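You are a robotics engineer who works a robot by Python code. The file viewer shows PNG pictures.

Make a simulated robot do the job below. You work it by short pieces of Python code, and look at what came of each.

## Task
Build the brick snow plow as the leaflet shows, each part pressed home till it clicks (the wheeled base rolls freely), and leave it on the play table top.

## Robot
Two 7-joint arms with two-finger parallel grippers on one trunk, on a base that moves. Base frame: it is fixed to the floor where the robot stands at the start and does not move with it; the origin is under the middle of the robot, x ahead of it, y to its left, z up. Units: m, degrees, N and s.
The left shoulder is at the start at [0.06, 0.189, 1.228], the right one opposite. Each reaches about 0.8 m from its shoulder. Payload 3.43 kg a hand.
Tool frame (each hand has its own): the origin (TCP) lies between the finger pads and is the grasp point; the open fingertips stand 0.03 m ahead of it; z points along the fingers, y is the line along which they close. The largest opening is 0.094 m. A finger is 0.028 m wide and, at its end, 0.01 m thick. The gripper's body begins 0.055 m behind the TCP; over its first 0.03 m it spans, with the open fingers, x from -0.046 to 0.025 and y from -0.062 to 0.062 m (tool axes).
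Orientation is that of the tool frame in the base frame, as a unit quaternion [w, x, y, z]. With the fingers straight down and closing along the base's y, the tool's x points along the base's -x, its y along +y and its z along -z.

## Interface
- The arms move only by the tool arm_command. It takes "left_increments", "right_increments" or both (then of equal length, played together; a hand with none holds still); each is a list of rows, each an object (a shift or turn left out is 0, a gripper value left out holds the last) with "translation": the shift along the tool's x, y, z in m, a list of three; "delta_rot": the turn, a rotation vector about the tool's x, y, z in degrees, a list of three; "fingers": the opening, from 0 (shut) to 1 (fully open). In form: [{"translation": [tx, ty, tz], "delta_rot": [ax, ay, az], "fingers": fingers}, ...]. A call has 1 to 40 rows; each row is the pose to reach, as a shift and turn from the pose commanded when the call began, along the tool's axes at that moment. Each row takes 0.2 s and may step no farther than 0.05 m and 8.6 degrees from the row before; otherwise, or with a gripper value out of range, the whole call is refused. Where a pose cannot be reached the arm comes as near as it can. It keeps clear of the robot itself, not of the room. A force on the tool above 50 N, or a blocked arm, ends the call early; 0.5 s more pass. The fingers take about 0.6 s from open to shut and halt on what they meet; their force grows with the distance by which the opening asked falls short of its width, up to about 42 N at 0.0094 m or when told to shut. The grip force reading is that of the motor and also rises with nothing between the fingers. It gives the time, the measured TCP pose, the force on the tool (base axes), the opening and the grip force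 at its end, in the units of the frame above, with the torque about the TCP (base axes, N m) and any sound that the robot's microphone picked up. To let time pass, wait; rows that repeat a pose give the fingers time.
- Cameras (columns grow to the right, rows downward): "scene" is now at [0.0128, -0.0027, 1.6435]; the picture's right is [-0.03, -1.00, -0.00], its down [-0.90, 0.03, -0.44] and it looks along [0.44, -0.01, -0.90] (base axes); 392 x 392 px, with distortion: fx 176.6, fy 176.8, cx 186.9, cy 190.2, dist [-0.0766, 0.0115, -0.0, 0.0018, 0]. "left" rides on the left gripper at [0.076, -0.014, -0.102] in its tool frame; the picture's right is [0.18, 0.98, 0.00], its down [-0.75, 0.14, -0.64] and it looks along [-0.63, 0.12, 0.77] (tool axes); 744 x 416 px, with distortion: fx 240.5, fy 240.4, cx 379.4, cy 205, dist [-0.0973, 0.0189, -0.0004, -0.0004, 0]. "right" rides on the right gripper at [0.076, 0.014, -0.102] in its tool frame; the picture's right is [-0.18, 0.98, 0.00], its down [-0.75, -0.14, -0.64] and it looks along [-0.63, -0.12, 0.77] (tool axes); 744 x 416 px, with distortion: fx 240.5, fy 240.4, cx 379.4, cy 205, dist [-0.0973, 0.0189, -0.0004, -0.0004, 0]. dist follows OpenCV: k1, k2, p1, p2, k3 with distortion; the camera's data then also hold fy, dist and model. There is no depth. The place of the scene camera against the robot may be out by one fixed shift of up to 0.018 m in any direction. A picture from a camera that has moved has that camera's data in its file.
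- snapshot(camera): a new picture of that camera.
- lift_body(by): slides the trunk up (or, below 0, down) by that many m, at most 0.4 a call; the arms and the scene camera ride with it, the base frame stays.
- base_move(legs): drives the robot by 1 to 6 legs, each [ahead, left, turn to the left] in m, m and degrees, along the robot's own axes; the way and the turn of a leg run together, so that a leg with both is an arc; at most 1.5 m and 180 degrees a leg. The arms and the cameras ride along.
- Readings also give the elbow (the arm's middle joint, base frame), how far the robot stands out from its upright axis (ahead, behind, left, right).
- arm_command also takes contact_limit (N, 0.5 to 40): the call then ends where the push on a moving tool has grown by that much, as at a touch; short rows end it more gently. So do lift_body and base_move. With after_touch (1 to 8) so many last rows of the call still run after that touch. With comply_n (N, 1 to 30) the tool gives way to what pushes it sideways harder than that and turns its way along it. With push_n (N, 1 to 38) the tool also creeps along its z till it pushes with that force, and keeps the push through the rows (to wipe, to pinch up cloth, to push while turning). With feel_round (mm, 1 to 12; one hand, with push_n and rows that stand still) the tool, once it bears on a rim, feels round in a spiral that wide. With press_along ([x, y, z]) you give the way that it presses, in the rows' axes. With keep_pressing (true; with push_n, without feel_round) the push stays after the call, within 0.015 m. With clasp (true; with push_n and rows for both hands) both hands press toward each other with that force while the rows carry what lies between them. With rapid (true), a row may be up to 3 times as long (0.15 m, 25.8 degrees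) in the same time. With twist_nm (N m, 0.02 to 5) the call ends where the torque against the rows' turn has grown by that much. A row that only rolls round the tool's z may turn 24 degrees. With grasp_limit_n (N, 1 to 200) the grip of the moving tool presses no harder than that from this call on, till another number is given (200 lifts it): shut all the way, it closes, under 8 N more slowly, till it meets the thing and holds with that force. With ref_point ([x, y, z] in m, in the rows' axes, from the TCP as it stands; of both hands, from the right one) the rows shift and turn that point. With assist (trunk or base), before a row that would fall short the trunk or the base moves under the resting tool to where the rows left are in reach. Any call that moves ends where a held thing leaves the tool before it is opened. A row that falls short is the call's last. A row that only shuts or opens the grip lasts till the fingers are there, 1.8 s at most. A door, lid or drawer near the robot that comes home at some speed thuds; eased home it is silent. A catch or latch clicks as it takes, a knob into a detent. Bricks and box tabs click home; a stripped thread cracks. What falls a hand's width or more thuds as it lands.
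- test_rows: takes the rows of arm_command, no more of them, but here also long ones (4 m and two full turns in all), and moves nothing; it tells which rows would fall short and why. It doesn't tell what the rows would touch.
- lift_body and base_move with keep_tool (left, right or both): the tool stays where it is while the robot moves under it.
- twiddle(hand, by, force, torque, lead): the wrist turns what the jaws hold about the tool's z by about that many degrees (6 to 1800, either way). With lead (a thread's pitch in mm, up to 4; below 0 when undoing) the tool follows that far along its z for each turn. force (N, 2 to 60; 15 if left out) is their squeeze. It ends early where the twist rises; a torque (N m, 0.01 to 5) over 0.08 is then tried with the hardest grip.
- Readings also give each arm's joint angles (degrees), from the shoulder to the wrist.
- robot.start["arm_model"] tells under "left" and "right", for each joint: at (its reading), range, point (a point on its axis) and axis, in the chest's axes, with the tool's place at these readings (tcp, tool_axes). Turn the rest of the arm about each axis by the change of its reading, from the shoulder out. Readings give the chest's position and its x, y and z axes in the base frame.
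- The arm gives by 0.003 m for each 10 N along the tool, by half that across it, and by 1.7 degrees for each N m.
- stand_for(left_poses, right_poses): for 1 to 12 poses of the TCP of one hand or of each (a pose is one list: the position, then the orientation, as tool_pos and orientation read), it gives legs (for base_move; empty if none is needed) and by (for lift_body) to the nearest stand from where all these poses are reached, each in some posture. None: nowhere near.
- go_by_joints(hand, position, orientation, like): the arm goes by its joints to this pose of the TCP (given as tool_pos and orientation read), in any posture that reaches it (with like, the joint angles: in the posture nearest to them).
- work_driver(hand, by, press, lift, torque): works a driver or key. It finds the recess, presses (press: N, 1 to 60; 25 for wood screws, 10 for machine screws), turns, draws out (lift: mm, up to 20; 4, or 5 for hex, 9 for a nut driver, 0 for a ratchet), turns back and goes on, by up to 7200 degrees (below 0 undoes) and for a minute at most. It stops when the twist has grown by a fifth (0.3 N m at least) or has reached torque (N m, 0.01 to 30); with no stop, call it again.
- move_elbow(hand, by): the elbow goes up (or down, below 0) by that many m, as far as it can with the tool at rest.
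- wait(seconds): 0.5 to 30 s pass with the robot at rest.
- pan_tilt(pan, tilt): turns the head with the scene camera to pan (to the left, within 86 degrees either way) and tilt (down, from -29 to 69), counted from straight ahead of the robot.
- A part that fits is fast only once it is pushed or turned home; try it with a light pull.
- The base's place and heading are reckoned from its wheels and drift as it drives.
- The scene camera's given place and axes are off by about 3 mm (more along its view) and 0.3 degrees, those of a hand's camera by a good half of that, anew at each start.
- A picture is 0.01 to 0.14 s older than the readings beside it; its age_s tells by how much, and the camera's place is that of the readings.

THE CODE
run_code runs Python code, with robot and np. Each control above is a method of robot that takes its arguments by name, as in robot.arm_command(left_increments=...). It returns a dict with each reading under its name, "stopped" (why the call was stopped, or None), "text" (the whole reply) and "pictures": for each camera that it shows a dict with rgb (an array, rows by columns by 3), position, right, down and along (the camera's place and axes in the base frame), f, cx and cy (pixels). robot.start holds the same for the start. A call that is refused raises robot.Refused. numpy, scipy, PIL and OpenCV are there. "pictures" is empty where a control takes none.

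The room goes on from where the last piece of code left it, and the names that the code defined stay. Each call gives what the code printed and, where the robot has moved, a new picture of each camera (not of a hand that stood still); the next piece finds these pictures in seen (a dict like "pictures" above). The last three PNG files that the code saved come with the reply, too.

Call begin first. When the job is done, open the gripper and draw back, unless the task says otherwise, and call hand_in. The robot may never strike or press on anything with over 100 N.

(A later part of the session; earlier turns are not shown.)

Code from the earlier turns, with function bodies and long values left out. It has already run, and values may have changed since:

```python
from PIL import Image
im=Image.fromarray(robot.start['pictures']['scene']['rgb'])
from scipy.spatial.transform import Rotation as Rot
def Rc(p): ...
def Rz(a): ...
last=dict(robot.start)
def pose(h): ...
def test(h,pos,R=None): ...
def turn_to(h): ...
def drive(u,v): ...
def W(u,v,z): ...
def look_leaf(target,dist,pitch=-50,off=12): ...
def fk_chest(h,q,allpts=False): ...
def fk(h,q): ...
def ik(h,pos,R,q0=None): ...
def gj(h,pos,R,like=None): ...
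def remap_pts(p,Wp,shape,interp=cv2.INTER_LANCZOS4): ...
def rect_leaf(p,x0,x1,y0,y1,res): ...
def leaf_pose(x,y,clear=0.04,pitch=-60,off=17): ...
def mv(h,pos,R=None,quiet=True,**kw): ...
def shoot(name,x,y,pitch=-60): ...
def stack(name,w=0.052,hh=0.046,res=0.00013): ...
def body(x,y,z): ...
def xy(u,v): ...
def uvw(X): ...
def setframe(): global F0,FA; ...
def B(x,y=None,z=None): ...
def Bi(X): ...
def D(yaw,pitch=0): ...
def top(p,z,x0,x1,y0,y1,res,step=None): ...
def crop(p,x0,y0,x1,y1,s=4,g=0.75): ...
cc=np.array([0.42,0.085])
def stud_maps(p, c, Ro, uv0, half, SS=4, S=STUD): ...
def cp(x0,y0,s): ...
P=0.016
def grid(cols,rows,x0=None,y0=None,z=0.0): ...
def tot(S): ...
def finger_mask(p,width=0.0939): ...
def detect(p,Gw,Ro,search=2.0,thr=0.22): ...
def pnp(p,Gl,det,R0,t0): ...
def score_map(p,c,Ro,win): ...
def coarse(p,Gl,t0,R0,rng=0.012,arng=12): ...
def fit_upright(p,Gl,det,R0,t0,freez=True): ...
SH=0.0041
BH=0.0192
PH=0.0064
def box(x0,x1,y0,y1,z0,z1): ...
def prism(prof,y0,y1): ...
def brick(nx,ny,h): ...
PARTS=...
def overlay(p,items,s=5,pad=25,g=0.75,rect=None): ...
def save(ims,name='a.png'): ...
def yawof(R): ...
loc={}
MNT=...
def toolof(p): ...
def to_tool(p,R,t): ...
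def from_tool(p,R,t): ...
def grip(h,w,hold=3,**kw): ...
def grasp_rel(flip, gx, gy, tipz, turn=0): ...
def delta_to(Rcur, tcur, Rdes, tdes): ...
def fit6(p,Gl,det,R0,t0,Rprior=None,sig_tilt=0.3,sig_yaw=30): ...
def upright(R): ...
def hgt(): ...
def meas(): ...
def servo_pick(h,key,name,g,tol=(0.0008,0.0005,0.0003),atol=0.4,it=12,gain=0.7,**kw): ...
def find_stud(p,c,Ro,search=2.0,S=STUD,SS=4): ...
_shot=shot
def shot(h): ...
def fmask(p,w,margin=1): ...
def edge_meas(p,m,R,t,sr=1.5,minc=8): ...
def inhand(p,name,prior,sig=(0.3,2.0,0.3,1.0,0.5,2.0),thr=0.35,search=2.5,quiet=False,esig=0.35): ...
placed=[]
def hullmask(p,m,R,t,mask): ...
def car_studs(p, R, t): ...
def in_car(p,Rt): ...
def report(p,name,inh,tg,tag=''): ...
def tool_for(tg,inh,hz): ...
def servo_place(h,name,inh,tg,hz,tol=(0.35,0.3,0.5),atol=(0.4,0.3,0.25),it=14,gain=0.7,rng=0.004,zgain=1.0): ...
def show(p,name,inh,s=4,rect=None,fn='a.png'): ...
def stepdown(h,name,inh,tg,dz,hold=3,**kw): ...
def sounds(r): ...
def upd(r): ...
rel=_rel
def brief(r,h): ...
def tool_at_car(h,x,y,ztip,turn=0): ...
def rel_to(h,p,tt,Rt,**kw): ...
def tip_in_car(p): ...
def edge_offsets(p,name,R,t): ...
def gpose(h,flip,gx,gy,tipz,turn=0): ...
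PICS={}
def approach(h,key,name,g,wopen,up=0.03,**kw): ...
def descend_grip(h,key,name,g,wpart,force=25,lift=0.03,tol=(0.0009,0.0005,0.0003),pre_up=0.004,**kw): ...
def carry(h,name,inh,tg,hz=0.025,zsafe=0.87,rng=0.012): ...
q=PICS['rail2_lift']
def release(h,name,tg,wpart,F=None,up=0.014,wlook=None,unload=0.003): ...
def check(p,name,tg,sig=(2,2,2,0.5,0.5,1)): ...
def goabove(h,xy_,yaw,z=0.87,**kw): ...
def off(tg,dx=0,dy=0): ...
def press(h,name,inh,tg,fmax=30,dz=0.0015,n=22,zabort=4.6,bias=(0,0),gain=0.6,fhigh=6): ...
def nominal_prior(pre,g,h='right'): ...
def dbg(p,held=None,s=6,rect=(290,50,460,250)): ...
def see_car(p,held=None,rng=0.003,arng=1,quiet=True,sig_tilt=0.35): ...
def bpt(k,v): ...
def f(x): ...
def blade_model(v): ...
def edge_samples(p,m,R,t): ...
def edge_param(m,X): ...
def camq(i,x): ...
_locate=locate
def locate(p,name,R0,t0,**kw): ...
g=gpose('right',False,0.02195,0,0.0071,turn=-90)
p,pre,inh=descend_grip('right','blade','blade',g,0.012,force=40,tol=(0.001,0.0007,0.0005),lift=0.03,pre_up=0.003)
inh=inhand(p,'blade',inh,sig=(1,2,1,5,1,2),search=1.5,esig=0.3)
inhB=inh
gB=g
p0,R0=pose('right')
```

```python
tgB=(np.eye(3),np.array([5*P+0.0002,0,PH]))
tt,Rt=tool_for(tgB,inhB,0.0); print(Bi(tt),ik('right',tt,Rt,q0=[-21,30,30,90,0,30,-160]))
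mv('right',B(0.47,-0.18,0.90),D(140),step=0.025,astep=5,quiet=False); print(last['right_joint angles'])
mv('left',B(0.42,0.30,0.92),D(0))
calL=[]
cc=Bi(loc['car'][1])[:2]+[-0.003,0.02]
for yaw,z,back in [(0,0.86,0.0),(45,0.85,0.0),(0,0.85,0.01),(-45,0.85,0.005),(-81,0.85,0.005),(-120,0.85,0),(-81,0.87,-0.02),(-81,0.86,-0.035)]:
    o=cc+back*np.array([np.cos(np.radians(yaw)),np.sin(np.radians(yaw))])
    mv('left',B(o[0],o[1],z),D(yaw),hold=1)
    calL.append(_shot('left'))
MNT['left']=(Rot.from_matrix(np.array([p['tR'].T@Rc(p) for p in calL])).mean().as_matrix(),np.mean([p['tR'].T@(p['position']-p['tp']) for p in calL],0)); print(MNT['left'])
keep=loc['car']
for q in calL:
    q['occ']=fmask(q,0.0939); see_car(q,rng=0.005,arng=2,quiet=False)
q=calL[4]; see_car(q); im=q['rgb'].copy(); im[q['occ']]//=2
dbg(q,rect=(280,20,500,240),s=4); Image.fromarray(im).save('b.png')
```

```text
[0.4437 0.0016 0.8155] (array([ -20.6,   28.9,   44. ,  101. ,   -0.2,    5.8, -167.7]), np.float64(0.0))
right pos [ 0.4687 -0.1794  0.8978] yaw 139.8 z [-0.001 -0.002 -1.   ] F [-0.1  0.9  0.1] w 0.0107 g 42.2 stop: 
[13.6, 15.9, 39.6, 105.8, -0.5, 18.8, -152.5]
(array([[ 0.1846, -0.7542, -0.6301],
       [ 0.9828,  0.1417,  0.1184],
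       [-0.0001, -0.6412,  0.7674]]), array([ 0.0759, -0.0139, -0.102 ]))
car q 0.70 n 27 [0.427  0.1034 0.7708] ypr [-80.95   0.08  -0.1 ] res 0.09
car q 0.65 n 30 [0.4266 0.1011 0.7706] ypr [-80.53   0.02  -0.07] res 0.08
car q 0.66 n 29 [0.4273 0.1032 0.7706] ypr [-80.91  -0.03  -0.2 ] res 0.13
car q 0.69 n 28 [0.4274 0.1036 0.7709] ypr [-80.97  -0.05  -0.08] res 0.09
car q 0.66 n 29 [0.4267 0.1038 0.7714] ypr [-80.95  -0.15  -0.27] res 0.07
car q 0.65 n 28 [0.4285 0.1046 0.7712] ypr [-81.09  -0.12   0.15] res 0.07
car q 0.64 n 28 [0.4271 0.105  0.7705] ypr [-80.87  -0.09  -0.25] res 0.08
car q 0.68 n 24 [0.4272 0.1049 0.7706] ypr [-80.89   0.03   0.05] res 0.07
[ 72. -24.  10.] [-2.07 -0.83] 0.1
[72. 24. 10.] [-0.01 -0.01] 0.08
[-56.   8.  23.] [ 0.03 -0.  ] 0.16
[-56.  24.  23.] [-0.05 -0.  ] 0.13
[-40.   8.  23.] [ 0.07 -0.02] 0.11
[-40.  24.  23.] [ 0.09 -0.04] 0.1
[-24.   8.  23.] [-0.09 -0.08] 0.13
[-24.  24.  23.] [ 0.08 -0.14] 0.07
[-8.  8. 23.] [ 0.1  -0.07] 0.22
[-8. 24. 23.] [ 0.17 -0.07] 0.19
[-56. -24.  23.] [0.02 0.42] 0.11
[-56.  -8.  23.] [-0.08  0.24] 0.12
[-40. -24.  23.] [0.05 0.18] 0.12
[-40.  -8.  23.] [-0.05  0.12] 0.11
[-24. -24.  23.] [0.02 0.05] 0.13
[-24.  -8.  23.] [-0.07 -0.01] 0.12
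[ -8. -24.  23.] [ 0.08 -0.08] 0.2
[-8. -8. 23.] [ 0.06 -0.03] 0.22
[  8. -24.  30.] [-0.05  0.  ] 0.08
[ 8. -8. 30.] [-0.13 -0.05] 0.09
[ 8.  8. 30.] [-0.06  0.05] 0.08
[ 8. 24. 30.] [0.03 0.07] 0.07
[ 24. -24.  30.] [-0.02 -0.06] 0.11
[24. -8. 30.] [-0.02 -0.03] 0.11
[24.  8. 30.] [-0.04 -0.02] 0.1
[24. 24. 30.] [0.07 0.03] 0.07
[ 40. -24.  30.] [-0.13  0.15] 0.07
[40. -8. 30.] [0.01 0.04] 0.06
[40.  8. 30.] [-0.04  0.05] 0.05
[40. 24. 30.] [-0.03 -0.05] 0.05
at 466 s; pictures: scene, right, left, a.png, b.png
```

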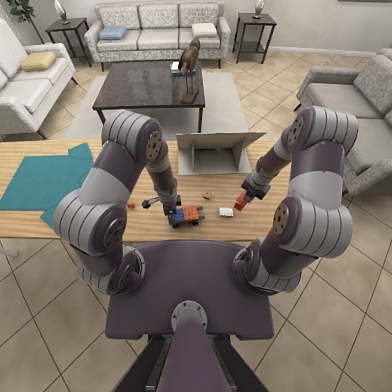

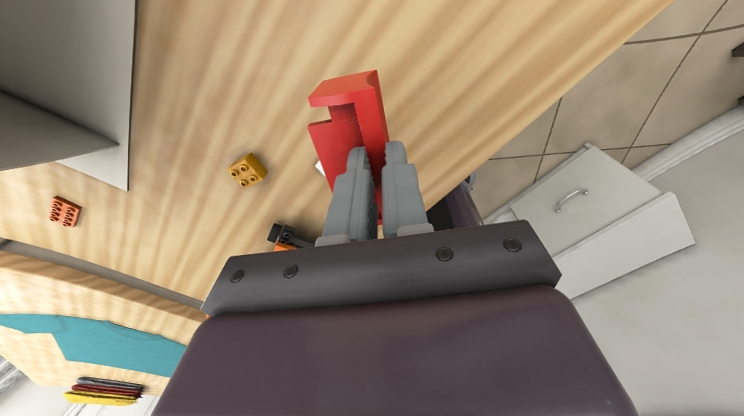

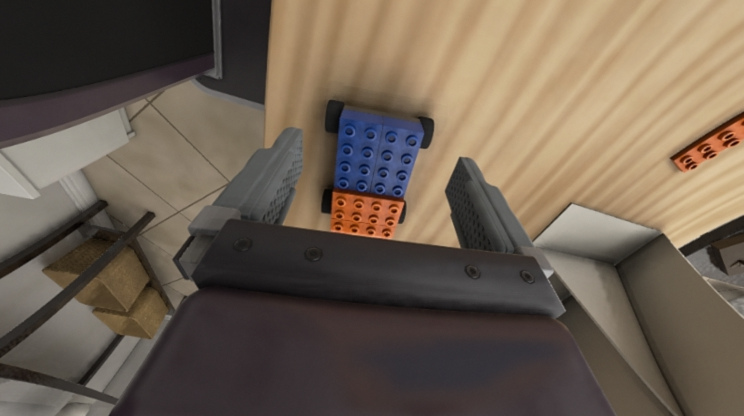

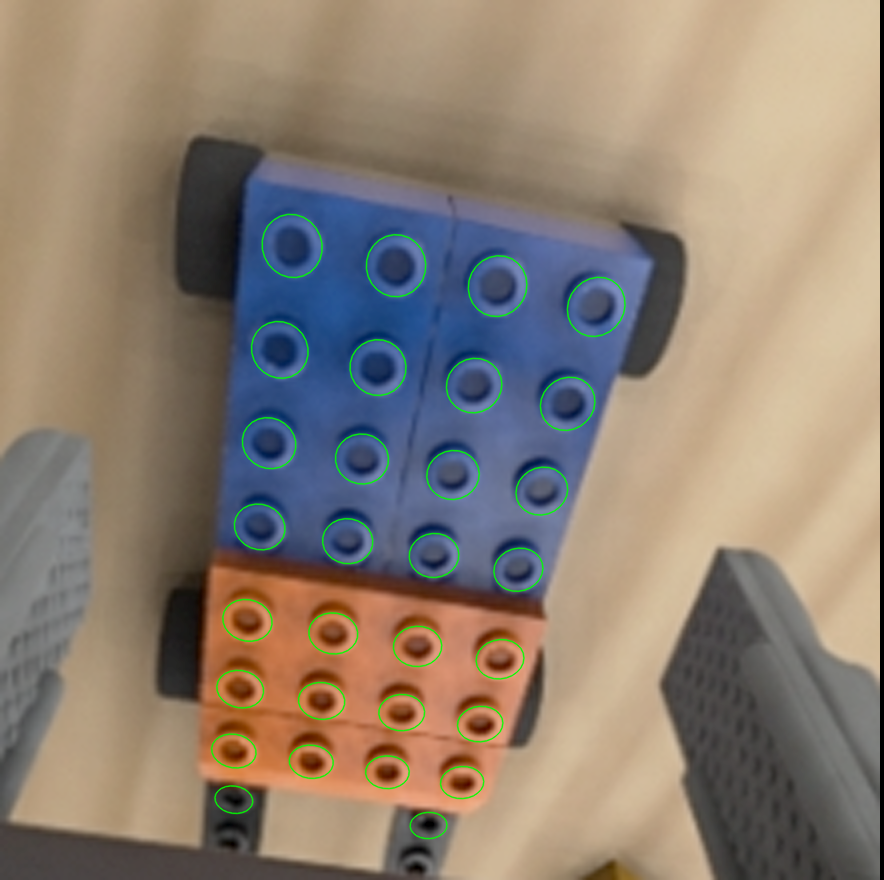

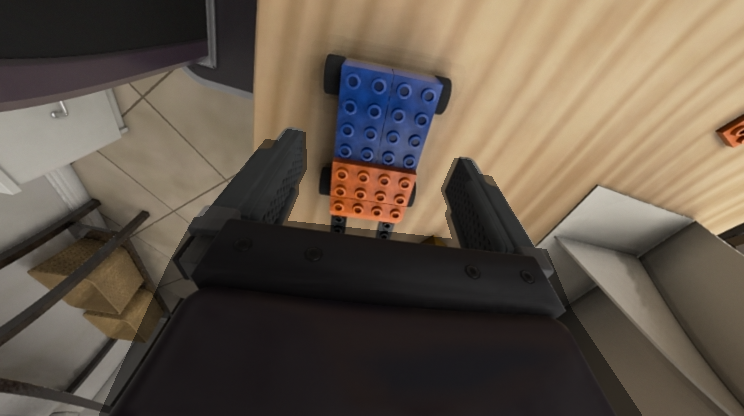

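```python
grip('left',0.006,hold=4)
for i in range(3):
    p=shot('left'); see_car(p,rng=0.005); print(tip_in_car(p))
    rel_to('left',p,*tool_at_car('left',-2*P,0,BH+SH+(0.006 if i==0 else 0.002)),hold=2)
p=shot('left'); see_car(p); print(tip_in_car(p))
for i in range(10):
    r=rel('left',(0,0,0.0012),hold=2); p=shot('left'); see_car(p); print(np.round(Rz(-FA)@r['left_mean force'],1),tip_in_car(p))
    if r['left_mean force'][2]>11: break
tt,Rt=tool_for(tgB,inhB,0.05)
print(test('right',tt,Rt))
```

```text
left pos [0.4181 0.1565 0.8612] yaw -81.1 z [ 0.004 -0.002 -1.   ] F [0.4 0.4 0.1] w 0.0067 g 0.1 stop: 
[-53.56  -0.98  58.46]
[-32.94   1.27  28.52]
[-31.65  -0.2   24.72]
[-31.43  -0.61  25.34]
[ 0.1  0.  -0.6] [-30.86   0.33  24.08]
[-0.4  0.   0.1] [-30.61  -0.1   22.97]
[ 0.2  0.  -0.1] [-30.12  -0.38  22.36]
[-1.2 -0.6  5.9] [-30.12  -0.16  22.2 ]
[-2.1 -0.  11.8] [-30.14  -0.17  22.23]
every row is in reach
at 473 s; pictures: scene, left
```

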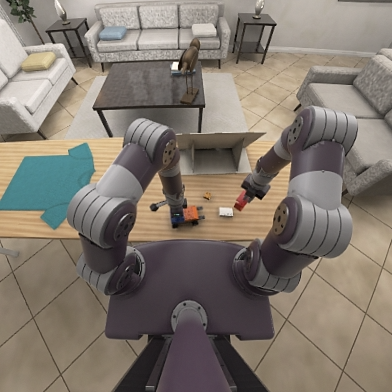

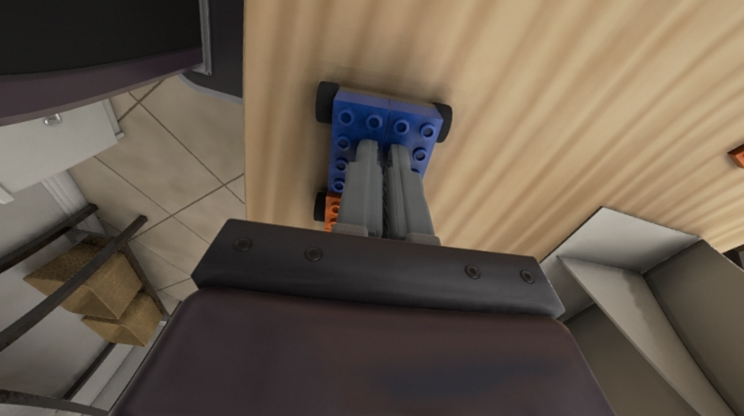

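```python
tt,Rt=tool_for(off(tgB,12,0),inhB,0.05)
mv('right',tt,Rt,step=0.02,astep=4,hold=1,quiet=False); print(last['left_contact_force'],last['right_joint angles'])
p=shot('right'); inhB=inhand(p,'blade',inhB,sig=(0.5,0.5,0.5,1,0.5,0.5),search=1.5,esig=0.3)
see_car(p,('blade',inhB),rng=0.006,arng=2,quiet=False); report(p,'blade',inhB,tgB)
dbg(p,('blade',inhB),rect=(130,30,450,260),s=4)
```

```text
right pos [ 0.447  -0.0099  0.8675] yaw -170.9 z [ 0.002 -0.006 -1.   ] F [ 0.7 -0.5  0.3] w 0.0107 g 41.8 stop: 
[-1.8, -0.4, 12.4] [-18.9, 18.5, 42.3, 106.2, -1.6, 13.0, -168.3]
  fit blade : studs [] shift [ 0.16  0.13  0.19 -1.   -0.06  0.39] res [] edges 170 0.11
car q 0.42 n 16 [0.4284 0.1052 0.7685] ypr [-81.22   0.17   0.01] res 0.07
 part-target mm [13.17  0.59 53.23] deg [-0.33 -1.43 -0.09] car [0.4284 0.1052 0.7685] -81.2
[72. 24. 10.] [0.04 0.04] 0.3
[-56.   8.  23.] [-0.55 -0.5 ] 0.42
[-56.  24.  23.] [ 0.02 -0.01] 0.14
[-40.   8.  23.] [-1.05 -1.5 ] 0.15
[-40.  24.  23.] [-0.02 -0.02] 0.17
[-24.   8.  23.] [1.38 1.37] 0.13
[-24.  24.  23.] [-0.03  0.05] 0.15
[-8.  8. 23.] [-0.36 -0.32] 0.39
[-8. 24. 23.] [-0.51  0.2 ] 0.4
[-56. -24.  23.] [ 1.95 -0.05] 0.47
[-56.  -8.  23.] [-1.57 -2.03] 0.5
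[-40. -24.  23.] [-0.3  -1.95] 0.33
[-40.  -8.  23.] [1.95 1.95] 0.4
[-24. -24.  23.] [0.55 1.05] 0.28
[-24.  -8.  23.] [1.74 0.44] 0.15
[ -8. -24.  23.] [ 1.64 -0.55] 0.36
[-8. -8. 23.] [ 1.95 -0.55] 0.31
[  8. -24.  30.] [-0.    0.01] 0.2
[ 8. -8. 30.] [ 0.08 -0.01] 0.16
[ 8.  8. 30.] [0.05 0.11] 0.22
[ 8. 24. 30.] [-0.05  0.05] 0.16
[ 24. -24.  30.] [0.01 0.02] 0.1
[24. -8. 30.] [-0.   -0.08] 0.08
[24.  8. 30.] [-0.09 -0.1 ] 0.07
[24. 24. 30.] [0.01 0.06] 0.08
[ 40. -24.  30.] [-0.07 -0.02] 0.23
[40. -8. 30.] [0.13 0.03] 0.09
[40.  8. 30.] [-0.04 -0.11] 0.15
[40. 24. 30.] [ 0.02 -0.05] 0.11
at 477 s; pictures: scene, right, a.png
```

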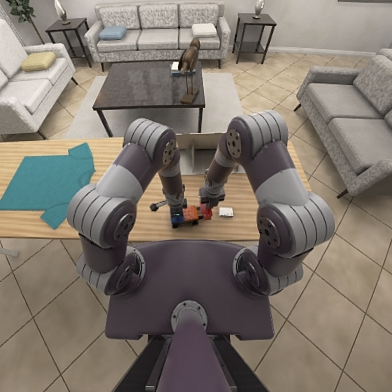

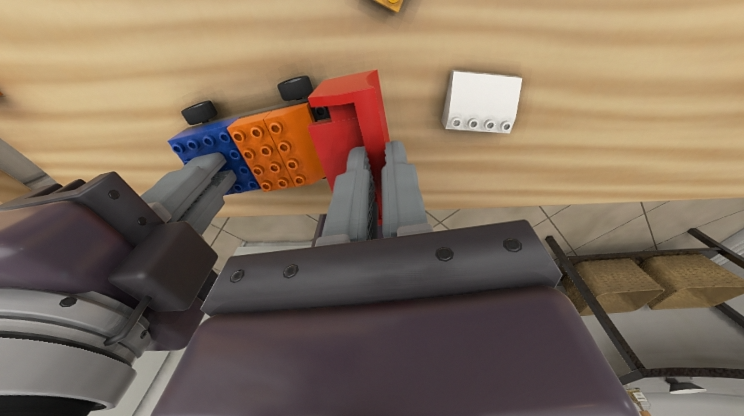

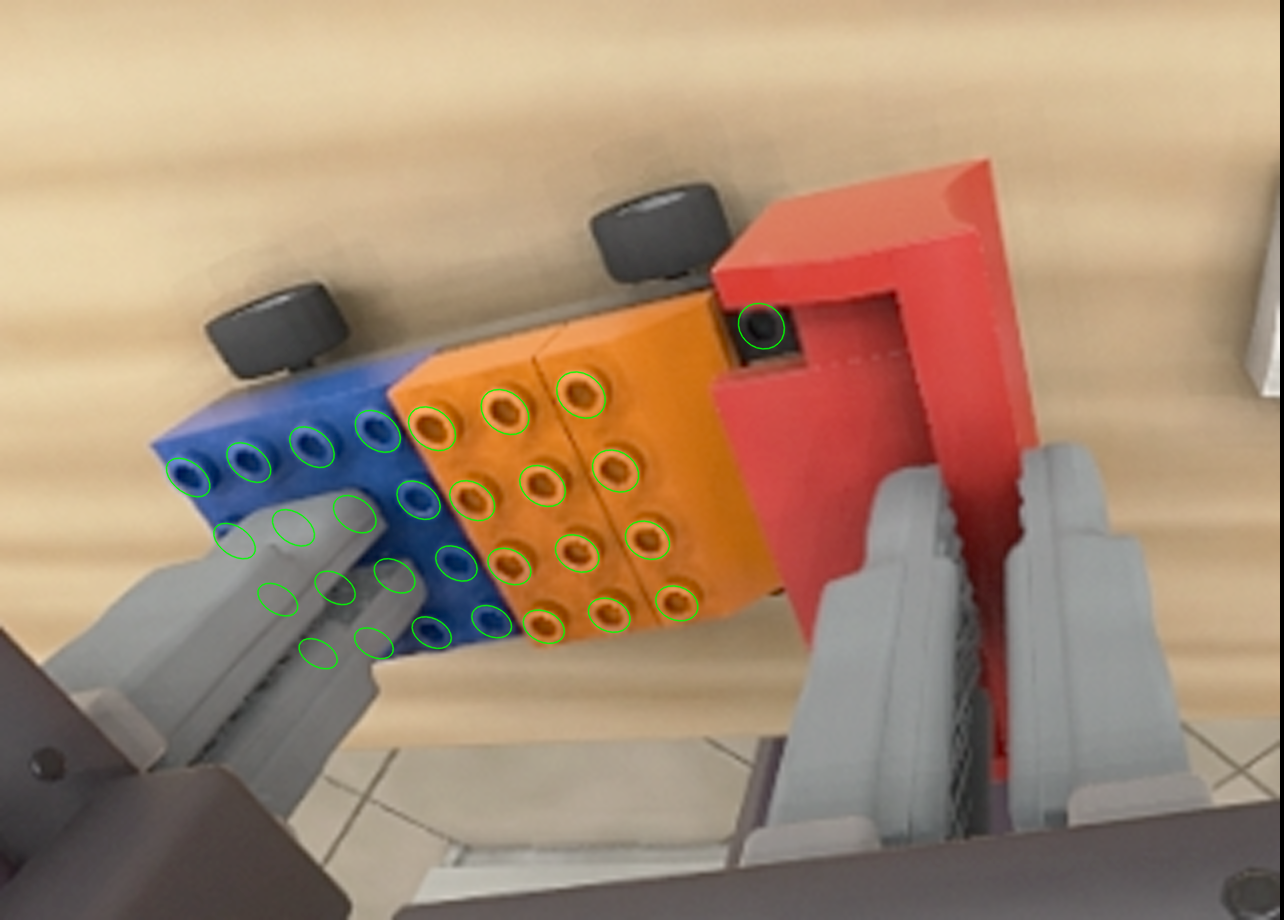

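```python
_car_studs=car_studs
STUDFILT=lambda G:(G[:,0]>0)|((G[:,1]>0.016)&(G[:,0]<-0.016))
def car_studs(p,R,t):
    G=_car_studs(p,R,t); return G[STUDFILT(G)]
def refitB(p,quiet=True):
    global inhB
    inhB=inhand(p,'blade',inhB,sig=(0.3,0.5,0.3,1,0.3,0.5),search=1.5,esig=0.3,quiet=quiet); return inhB
def servoB(dx,hz,tol,atol=(0.5,0.5,0.35),it=10,gain=0.7):
    tg_=off(tgB,dx,0)
    for i in range(it):
        p=shot('right'); refitB(p); see_car(p,('blade',inhB))
        Rp,tp=in_car(p,from_tool(p,*inhB)); e=(tp-tg_[1]-[0,0,hz])*1000; a=Rot.from_matrix(Rp).as_rotvec(degrees=True)
        ok=np.all(np.abs(e)<tol) and np.all(np.abs(a)<atol)
        if ok or i==0 or i==it-1: report(p,'blade',inhB,tgB,'  it %d'%i); print('     in hand',*[np.round(a*k,2) for a,k in zip(delta_to(*inhB,*gB),(1000,1))],'F',last['right_contact_force'],'L',last['left_contact_force'])
        if ok or i==it-1: break
        tt,Rt=tool_for(tg_,inhB,hz); t0,R0=toolof(p)
        dp=R0.T@(tt-t0); rv=Rot.from_matrix(R0.T@Rt).as_rotvec(degrees=True); k=1 if np.linalg.norm(dp)>0.002 else gain
        r=rel('right',dp*k,rv*k,hold=2,step=0.012)
        if r['stopped']: break
    return p
p=servoB(8,0.025,(1.5,1.0,2))
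p=servoB(3,0.009,(1.0,0.6,1))
R,t=loc['car']; save([overlay(p,[(PARTS['blade'],*from_tool(p,*inhB)),(PARTS['oslope'],R,R@placed[-1][2]+t)],s=5,rect=(200,50,440,250))])
```

```text
it 0 part-target mm [13.17  0.58 53.12] deg [-0.35 -1.44 -0.05] car [0.4284 0.1052 0.7685] -81.2
     in hand [-0.13 -0.51 -0.2 ] [-0.92 -0.35  0.35] F [0.8, -0.3, 0.3] L [-1.8, -0.4, 12.4]
  it 2 part-target mm [ 7.44  0.58 24.52] deg [-0.    0.03  0.29] car [0.4289 0.103  0.7699] -81.1
     in hand [-0.3  -0.48 -0.25] [-0.95 -0.22  0.44] F [-0.3, 0.0, -0.9] L [-0.2, -0.3, 12.2]
  it 0 part-target mm [ 7.46  0.59 24.58] deg [-0.07  0.03  0.31] car [0.4289 0.103  0.7699] -81.1
     in hand [-0.22 -0.47 -0.29] [-0.95 -0.29  0.41] F [-0.3, 0.0, -0.9] L [-0.2, -0.3, 12.2]
  it 3 part-target mm [ 3.03 -0.2   8.88] deg [ 0.02 -0.11  0.3 ] car [0.4272 0.1022 0.7699] -81.1
     in hand [-0.33 -0.5  -0.  ] [-1.03 -0.2   0.35] F [0.1, 0.1, -0.5] L [-1.6, -0.4, 12.5]
at 482 s; pictures: scene, right, a.png
```

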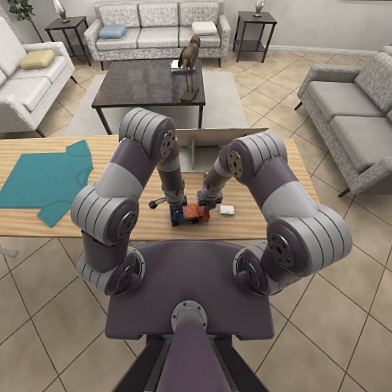

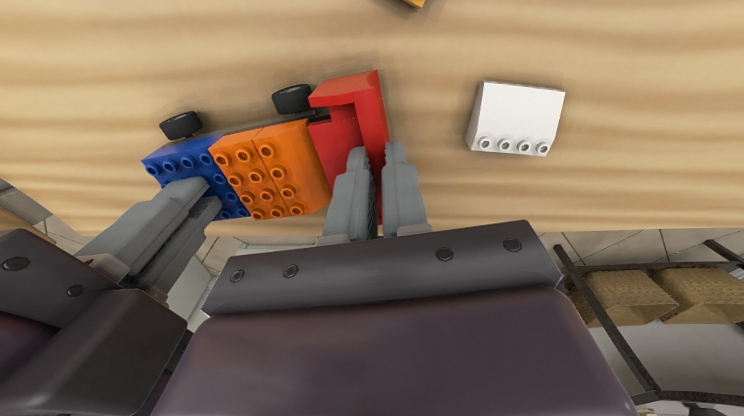

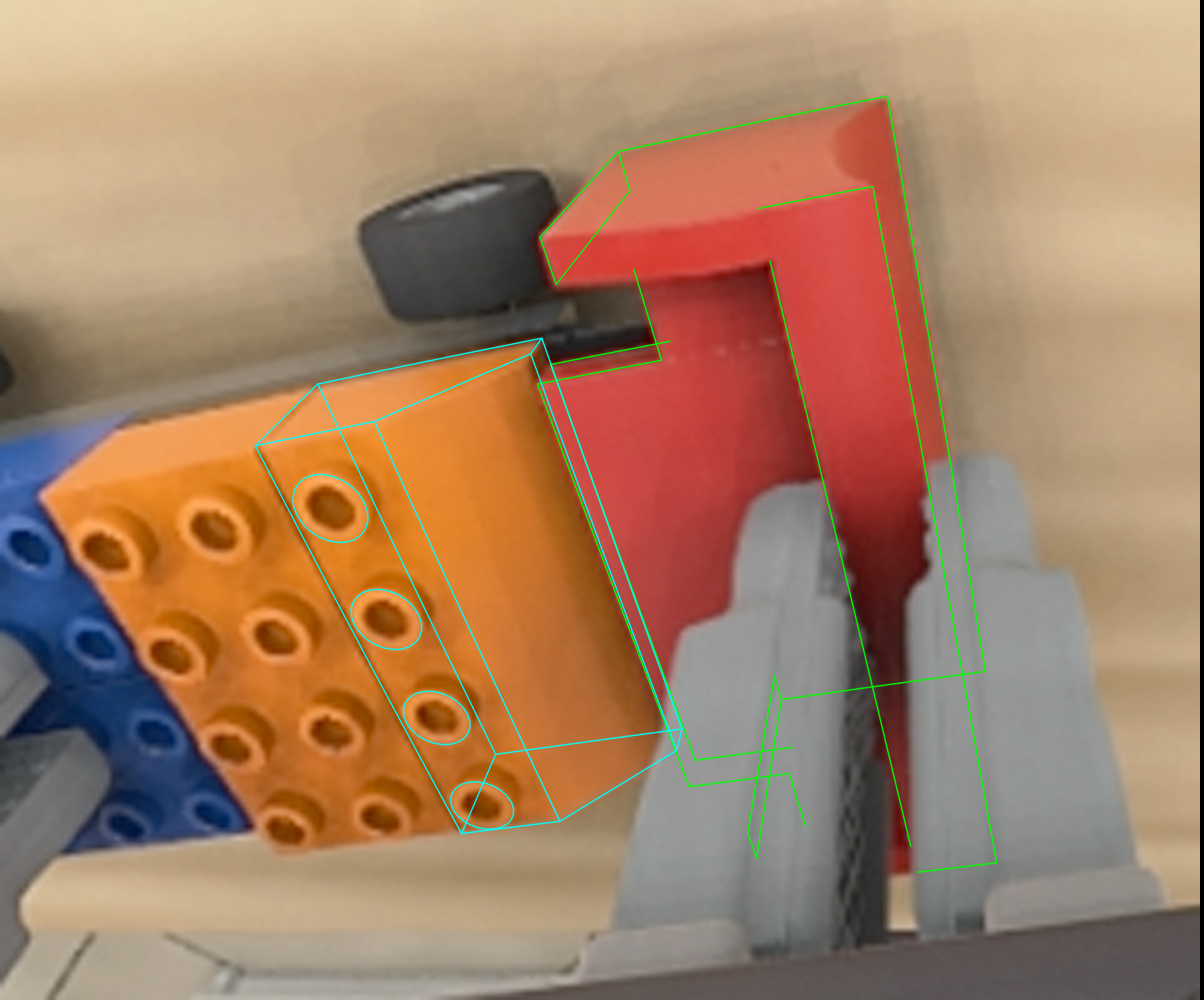

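```python
p=servoB(0.5,0.0058,(0.35,0.35,0.7),it=14)
def pressB(fmax=20,n=12,zabort=5.0):
    global p
    F=np.zeros(3); Rp,tp=in_car(p,from_tool(p,*inhB)); e=(tp-tgB[1])*1000
    for i in range(n):
        t0,R0=toolof(p)
        if F[2]<1.5 and e[2]>3.7: lat=np.clip(-(e[:2]-[0.25,0])*0.6/1000,-0.001,0.001); step=0.001
        else: lat=np.zeros(2); step=0.0013
        r=rel('right',R0.T@upright(loc['car'][0])@np.r_[lat,-step],hold=3); p=shot('right'); refitB(p); see_car(p,('blade',inhB),sig_tilt=1)
        Rc_=loc['car'][0]; F=Rc_.T@np.array(r['right_mean force'])
        e,a=report(p,'blade',inhB,tgB,'F %s T %s L %.1f'%(np.round(F,1),np.round(Rc_.T@r['right_wrist_torque'],2),r['left_mean force'][2]))
        print('       in hand',*[np.round(a_*k,2) for a_,k in zip(delta_to(*inhB,*gB),(1000,1))])
        if 'click' in r['text']: return True
        if F[2]>fmax or r['stopped'] or (F[2]>5 and e[2]>zabort) or abs(a[1])>4: return False
ck=pressB(); print(ck)
```

```text
it 0 part-target mm [ 2.99 -0.24  8.74] deg [ 0.06 -0.14  0.3 ] car [0.4272 0.1021 0.7699] -81.1
     in hand [-0.39 -0.55  0.09] [-1.07 -0.15  0.35] F [0.1, 0.1, -0.5] L [-1.6, -0.4, 12.5]
  it 2 part-target mm [ 0.62 -0.19  5.32] deg [ 0.11 -0.18 -0.22] car [0.4273 0.1029 0.7697] -81.1
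     in hand [-0.42 -0.57  0.01] [-1.11 -0.12  0.4 ] F [0.9, -0.3, 0.9] L [-0.4, -0.8, 12.6]
F [ 0.2 -0.1 -0.3] T [ 0.01  0.03 -0.02] L 12.4 part-target mm [0.02 0.11 4.68] deg [ 0.04 -0.17 -0.16] car [0.4283 0.1027 0.7688] -81.1
       in hand [-0.35 -0.55  0.  ] [-1.11 -0.19  0.35]
F [-0.6 -0.2  0.2] T [-0.02  0.04  0.01] L 12.6 part-target mm [0.17 0.3  4.27] deg [ 0.01 -0.15 -0.12] car [0.4283 0.1026 0.7688] -81.2
       in hand [-0.44 -0.55  0.  ] [-1.12 -0.1   0.34]
F [-2.1  0.8  2.8] T [ 0.04  0.14 -0.01] L 12.1 part-target mm [0.08 0.12 3.75] deg [ 0.23  0.1  -0.25] car [0.4282 0.1014 0.7688] -81.0
       in hand [-0.45 -0.55  0.04] [-1.12 -0.09  0.36]
F [-0.8  0.9  4. ] T [0.04 0.11 0.02] L 12.3 part-target mm [0.09 0.17 3.77] deg [ 0.27  0.04 -0.2 ] car [0.4281 0.1017 0.7687] -81.1
       in hand [-0.45 -0.54 -0.05] [-1.13 -0.08  0.34]
F [0.2 0.4 8.2] T [ 0.01  0.17 -0.02] L 12.1 part-target mm [0.04 0.19 3.43] deg [ 0.2   0.16 -0.2 ] car [0.4274 0.1024 0.7694] -81.2
       in hand [-0.47 -0.52 -0.15] [-1.1  -0.06  0.37]
F [-1.   0.7  8.3] T [ 0.05  0.2  -0.01] L 11.9 part-target mm [0.06 0.42 2.82] deg [ 0.12  0.19 -0.45] car [0.4283 0.1026 0.7689] -81.2
       in hand [-0.34 -0.64 -0.71] [-1.11 -0.16  0.63]
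   ## t=489.3 ['heard: click']
right pos [0.4453 0.0011 0.8171] yaw -171.0 z [ 0.001  0.024 -1.   ] F [-0.5  2.4  7.8] w 0.0107 g 41.9 stop: 
F [-2.   0.7  8.3] T [ 0.01  0.27 -0.01] L 12.3 part-target mm [-0.07  0.5   2.15] deg [ 0.05  0.27 -0.8 ] car [0.4281 0.1024 0.7695] -81.2
       in hand [-0.21 -0.74 -1.57] [-1.1  -0.26  0.95]
True
at 489 s; pictures: scene, right
```

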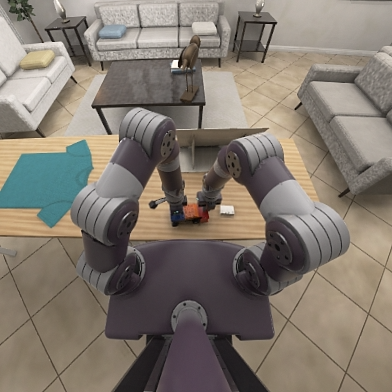

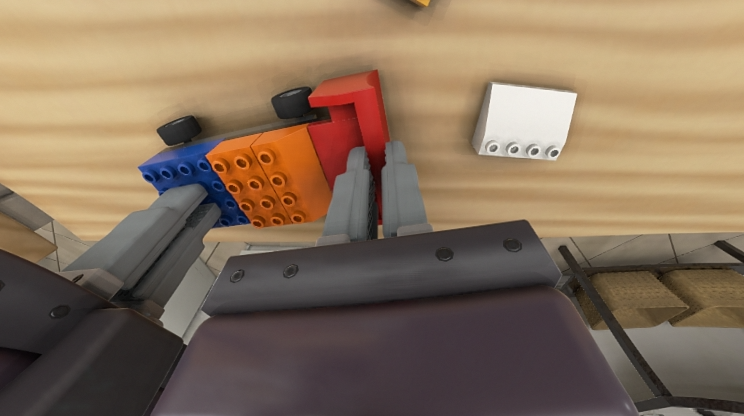

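```python
for i in range(2):
    r=rel('right',(0,0,0.0011),hold=3); p=shot('right'); see_car(p,('blade',inhB),sig_tilt=1); print(r['right_mean force'],r['left_mean force'],tip_in_car(p))
rel('right',(0,0,-0.004),hold=1,quiet=False)
grip('right',0.02)
rel('right',(0,0,-0.016),n=2)
grip('right',0.05)
p=shot('right')
mB=dict(PARTS['blade']); mB['E']=[e for i,e in enumerate(PARTS['blade']['E']) if i!=1]; PARTS['blade_in']=mB
see_car(p,('blade',to_tool(p,loc['car'][0],loc['car'][0]@tgB[1]+loc['car'][1])))
R,t=loc['car']; est=inhand(p,'blade_in',to_tool(p,R,R@tgB[1]+t),sig=(2,2,2,1,1,1),esig=0.3); report(p,'blade',est,tgB,'CHECK')
save([overlay(p,[(mB,R,R@tgB[1]+t)],s=5,rect=(220,50,440,250))])
```

```text
[0.19, 0.12, 9.46] [-0.69, -0.41, 11.92] [102.18   0.51  13.99]
[-0.25, 0.72, 12.5] [-0.7, -0.98, 11.75] [102.14   0.57  13.9 ]
right pos [0.4442 0.0001 0.8157] yaw -171.0 z [ 0.001  0.022 -1.   ] F [1.5 1.6 3.9] w 0.0107 g 42.6 stop: 
right pos [0.4441 0.0006 0.8159] yaw -171.0 z [ 0.001  0.022 -1.   ] F [ 0.3 -0.6  0.4] w 0.0195 g 0.1 stop: 
right pos [0.4449 0.0001 0.8327] yaw -171.0 z [ 0.001  0.022 -1.   ] F [ 0.   0.  -0.1] w 0.0496 g 0.0 stop: 
  fit blade_in : studs [] shift [ 0.27  0.12 -0.85  0.23  0.1   0.17] res [] edges 265 0.09
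CHECK part-target mm [0.13 0.27 0.85] deg [ 0.1   0.24 -0.18] car [0.429  0.1027 0.7697] -81.2
at 495 s; pictures: scene, right, a.png
```

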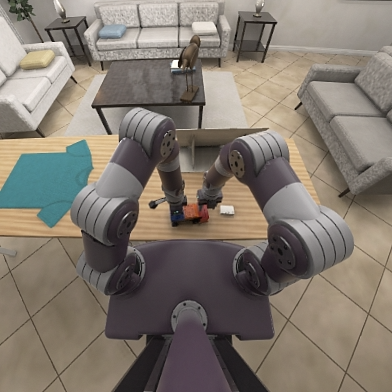

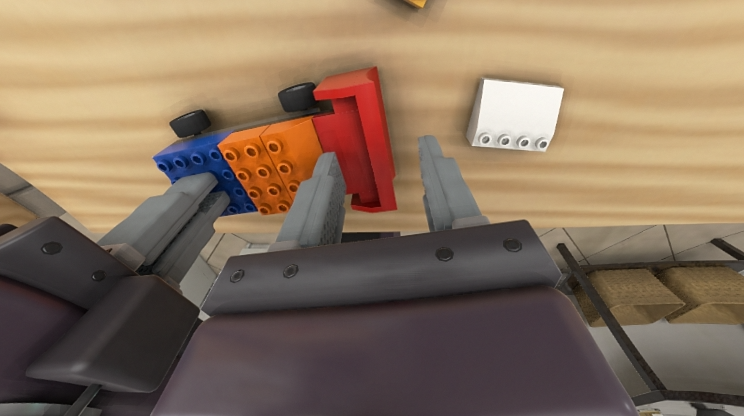

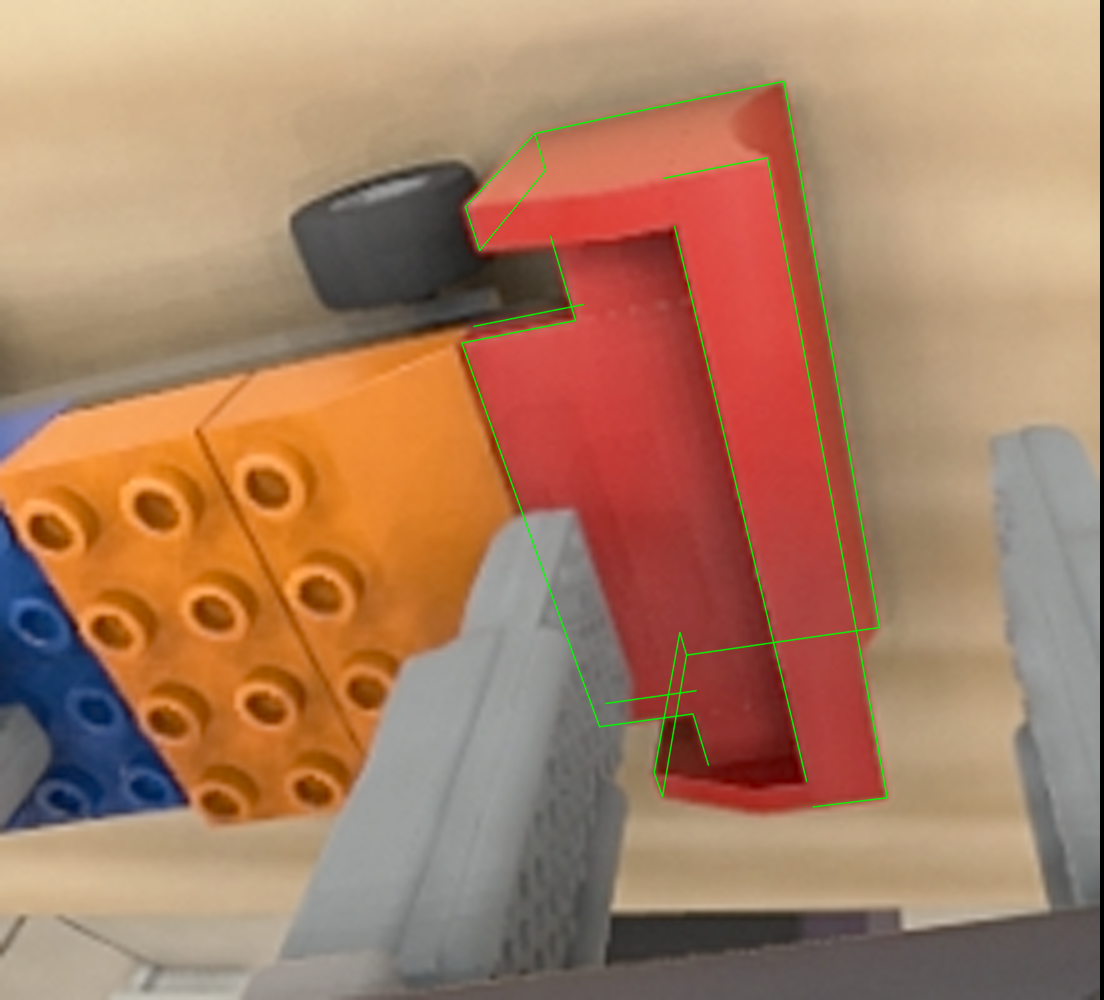

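```python
placed.append(('blade',tgB[0],tgB[1]))
grip('right',0.0,hold=4,grasp_limit_n=10)
for i in range(3):
    p=shot('right'); see_car(p); print(tip_in_car(p))
    rel_to('right',p,*tool_at_car('right',5*P+0.0005,0,2*PH+(0.012,0.004,0.002)[i],turn=-90),hold=2)
p=shot('right'); see_car(p); print(tip_in_car(p))
for i in range(8):
    r=rel('right',(0,0,0.0013),hold=2); p=shot('right'); see_car(p); print(r['right_mean force'],r['left_mean force'][2],tip_in_car(p))
    if r['right_mean force'][2]>15: break
rel('right',(0,0,-0.05),quiet=False)
```

```text
right pos [0.4446 0.0009 0.8331] yaw -171.0 z [-0.003  0.018 -1.   ] F [ 0.8  0.3 -0.4] w 0.0 g 13.8 stop: 
[102.45   0.43  29.38]
[80.88 -0.85 24.64]
[81.73  1.55 16.12]
[79.73  0.27 15.71]
[0.11, 0.04, -0.08] 12.62 [79.08  0.44 13.09]
[0.18, 0.24, 0.32] 12.23 [79.26 -0.38 12.77]
[-1.25, -0.09, 2.63] 12.01 [79.27 -0.2  12.29]
[-1.62, -0.52, 7.09] 11.81 [79.24 -0.2  12.16]
[-2.39, -1.18, 10.03] 11.95 [79.19 -0.24 12.03]
[-2.38, -1.89, 12.67] 11.68 [79.23 -0.19 12.09]
[-3.1, -2.02, 15.24] 11.47 [79.24 -0.18 12.06]
right pos [0.4406 0.0243 0.8593] yaw -171.5 z [-0.    -0.002 -1.   ] F [-0.1 -0.3 -0.4] w 0.0 g 13.3 stop:
at 508 s; pictures: scene, right
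```

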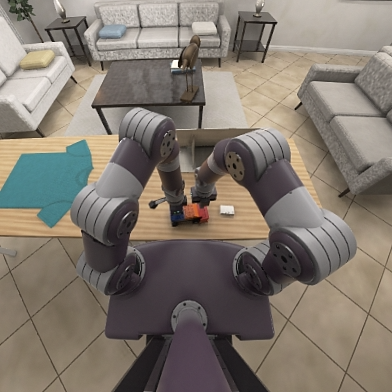

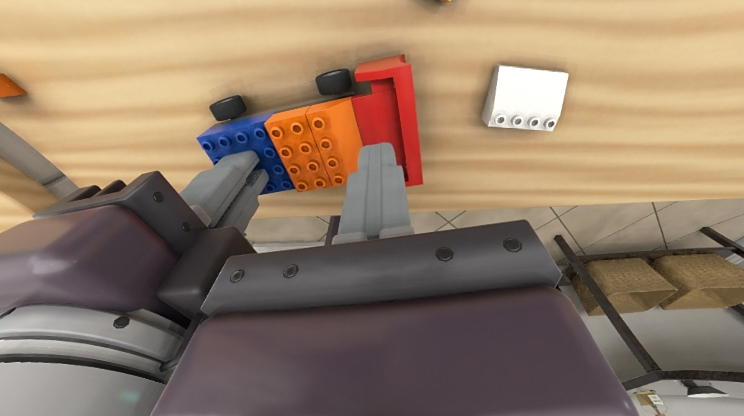

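```python
p0,R0=pose('right'); mv('right',B(0.455,-0.05,0.87),D(150))
rel('left',(0,0,-0.006),n=3); rel('left',(0,0,-0.05),quiet=False)
mv('left',B(0.42,0.33,0.90),D(-40),fingers=0.6)
STUDFILT=lambda G:np.ones(len(G),bool)
mv('right',B(0.457,-0.09,0.86),D(70),fingers=0.86); mv('right',B(0.457,-0.106,0.85),D(-4.4))
g=gpose('right',True,0.002,0,0.003)
p=approach('right','white','white',g,0.082,up=0.03)
p,pre,inh=descend_grip('right','white','white',g,0.064,force=42,tol=(0.001,0.0007,0.0006),lift=0.06)
inh=inhand(p,'white',nominal_prior(pre,g),sig=(0.6,0.5,0.6,0.15,0.3,0.15),esig=100); print(*[np.round(a*k,2) for a,k in zip(delta_to(*inh,*g),(1000,1))])
save([overlay(p,[(PARTS['white'],*from_tool(p,*inh))],s=6)])
```

```text
left pos [0.4227 0.1325 0.8766] yaw -81.1 z [ 0.007  0.001 -1.   ] F [-0.3 -0.7 -0.1] w 0.0066 g 0.0 stop: 
white q 0.67 n 4 [ 0.4568 -0.1066  0.7374] ypr [175.85  -0.    -0.  ] res 0.03
  it 0 err mm [0.75 0.12 3.85] deg [ 0.36  0.1  -0.29]
  it 2 err mm [ 0.3   0.35 -0.41] deg [-0.3   0.01  0.1 ]
right pos [ 0.455  -0.1051  0.7727] yaw -4.4 z [-0.005 -0.007 -1.   ] F [-0.6  0.1  0.6] w 0.0696 g 0.0 stop: 
right pos [ 0.4551 -0.1052  0.7728] yaw -4.2 z [ 0.001 -0.004 -1.   ] F [-0.3 -0.2 -0.9] w 0.0626 g 41.7 stop: 
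right pos [ 0.4546 -0.103   0.8324] yaw -4.2 z [ 0.001 -0.004 -1.   ] F [ 0.1 -0.4 -0.7] w 0.0626 g 41.9 stop: 
  fit white : studs [0, 1, 2] shift [-0.28 -0.6  -0.99  0.11 -1.26  0.26] res [0.02 0.03 0.03] edges 106 0.30
  vs plan [ 0.79 -0.17 -1.35] [-0.19 -1.25  0.36]
  fit white : studs [0, 1, 2] shift [ 0.12 -0.24 -0.45 -0.05  0.02  0.06] res [0.08 0.06 0.05] edges 80 0.30
[ 0.4  -0.12 -0.85] [0.17 0.03 0.46]
at 529 s; pictures: scene, right, left, a.png
```

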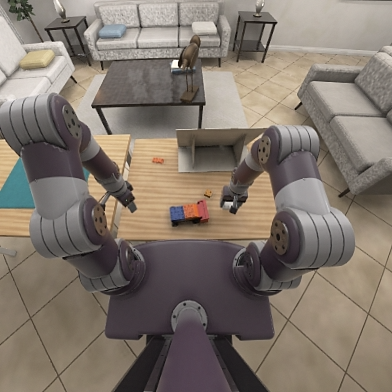

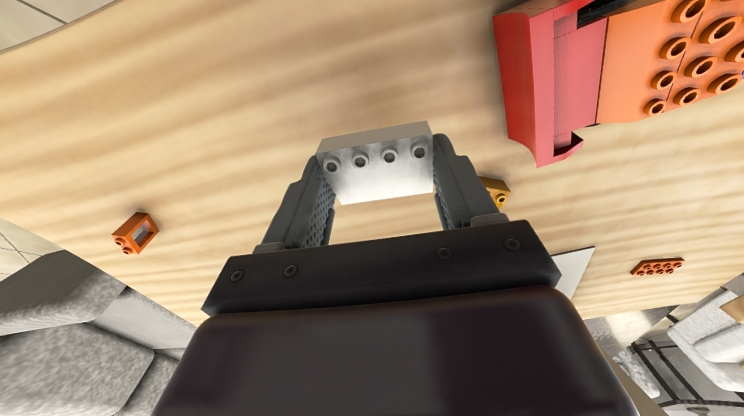

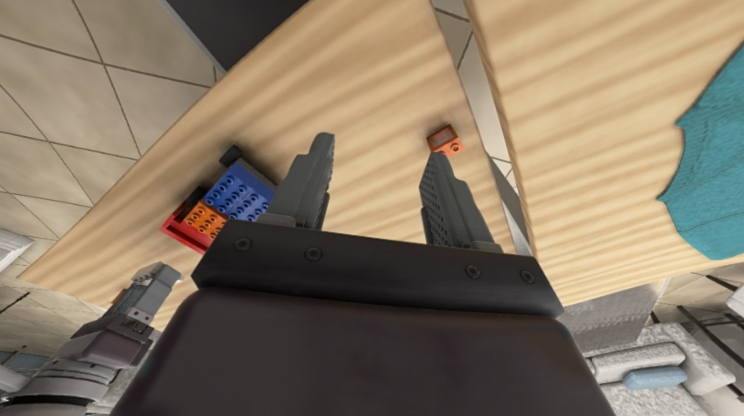

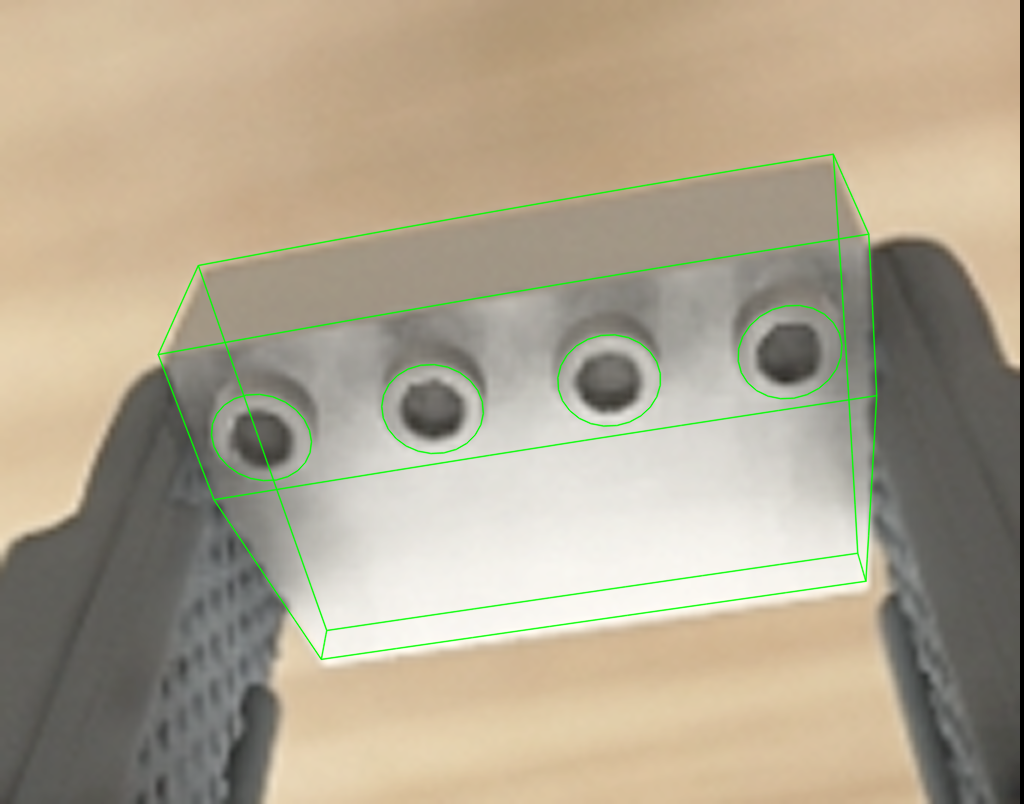

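```python
PARTS['white']['E']=prism([(1.5*P,0),(1.5*P,BH),(0.5*P,BH),(-1.5*P,0.0064),(-1.5*P,0)],-2*P,2*P)
q=PICS['white_pre']; edge_offsets(q,'white',*from_tool(q,*pre)); print()
edge_offsets(p,'white',*from_tool(p,*inh))
inh=inhand(p,'white',nominal_prior(pre,g),sig=(0.4,0.5,0.4,0.15,0.3,0.15),esig=100,thr=0.5); print(*[np.round(a*k,2) for a,k in zip(delta_to(*inh,*g),(1000,1))])
edge_offsets(p,'white',*from_tool(p,*inh))
```

```text
[ 24. -32.   0.] [24. 32.  0.] 30 px -0.20 px/mm [ 1.62 -0.   -0.64]
[ 24.  -32.   19.2] [  8.  -32.   19.2] 6 px 0.10 px/mm [ 0.    1.87 -0.28]
[24.  32.  19.2] [ 8.  32.  19.2] 6 px 0.20 px/mm [-0.    1.65  0.65]
[ 24.  -32.   19.2] [24.  32.  19.2] 30 px 0.00 px/mm [ 1.76 -0.   -0.81]
[  8.  -32.   19.2] [-24.  -32.    6.4] 15 px 0.00 px/mm [ 0.12  1.61 -0.31]
[ 8.  32.  19.2] [-24.   32.    6.4] 15 px 0.60 px/mm [-0.28  1.36  0.7 ]
[  8.  -32.   19.2] [ 8.  32.  19.2] 6 px 0.70 px/mm [ 1.52 -0.   -0.91]
[-24.  -32.    6.4] [-24.   32.    6.4] 30 px -0.60 px/mm [ 1.15 -0.   -0.89]

[ 24. -32.   0.] [24. 32.  0.] 30 px -0.30 px/mm [ 1.63 -0.   -0.65]
[ 24.  -32.   19.2] [24.  32.  19.2] 29 px -0.20 px/mm [ 1.76 -0.   -0.81]
[ 8.  32.  19.2] [-24.   32.    6.4] 3 px 0.10 px/mm [-0.26  1.28  0.65]
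[  8.  -32.   19.2] [ 8.  32.  19.2] 5 px 0.80 px/mm [ 1.53 -0.   -0.91]
[-24.  -32.    6.4] [-24.   32.    6.4] 30 px -0.85 px/mm [ 1.15 -0.   -0.89]
  fit white : studs [0, 1, 2] shift [ 0.07 -0.25 -0.33 -0.05  0.03  0.06] res [0.11 0.06 0.06] edges 97 0.30
[ 0.34 -0.13 -0.73] [0.17 0.04 0.46]
[ 24. -32.   0.] [24. 32.  0.] 30 px -0.30 px/mm [ 1.62 -0.   -0.65]
[ 24.  -32.   19.2] [24.  32.  19.2] 29 px -0.20 px/mm [ 1.76 -0.   -0.81]
[ 8.  32.  19.2] [-24.   32.    6.4] 3 px 0.10 px/mm [-0.26  1.28  0.65]
[  8.  -32.   19.2] [ 8.  32.  19.2] 5 px 0.80 px/mm [ 1.52 -0.   -0.91]
[-24.  -32.    6.4] [-24.   32.    6.4] 30 px -0.90 px/mm [ 1.15 -0.   -0.89]
at 529 s; pictures: none, as the robot has not moved
```

```python
mv('right',B(0.45,-0.02,0.89),D(50))
tg=(np.eye(3),np.array([-1.5*P,0,BH]))
p=carry('right','white',inh,tg,hz=0.03,zsafe=0.89)
p=servo_place('right','white',inh,off(tg,-1.5,0),0.012,tol=(0.7,0.7,1.5))
p=servo_place('right','white',inh,off(tg,-0.5,0),0.008,tol=(0.35,0.35,0.7))
show(p,'white',inh)
```

```text
car q 0.54 n 16 [0.4277 0.1038 0.7683] ypr [-81.34   0.23   0.31] res 0.09
  it 0 part-target mm [ 1.33  0.3  31.27] deg [-0.67 -0.17 -0.09] car [0.4278 0.1038 0.7682] -81.3
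  it 4 part-target mm [-0.11  0.29 11.95] deg [-0.1  -0.19 -0.19] car [0.4273 0.103  0.7686] -81.2
  it 0 part-target mm [-1.11  0.29 11.96] deg [-0.08 -0.19 -0.19] car [0.4273 0.103  0.7686] -81.2
  it 8 part-target mm [-0.08  0.25  8.18] deg [-0.1   0.05  0.05] car [0.4291 0.1026 0.7693] -81.3
at 543 s; pictures: scene, right, a.png
```

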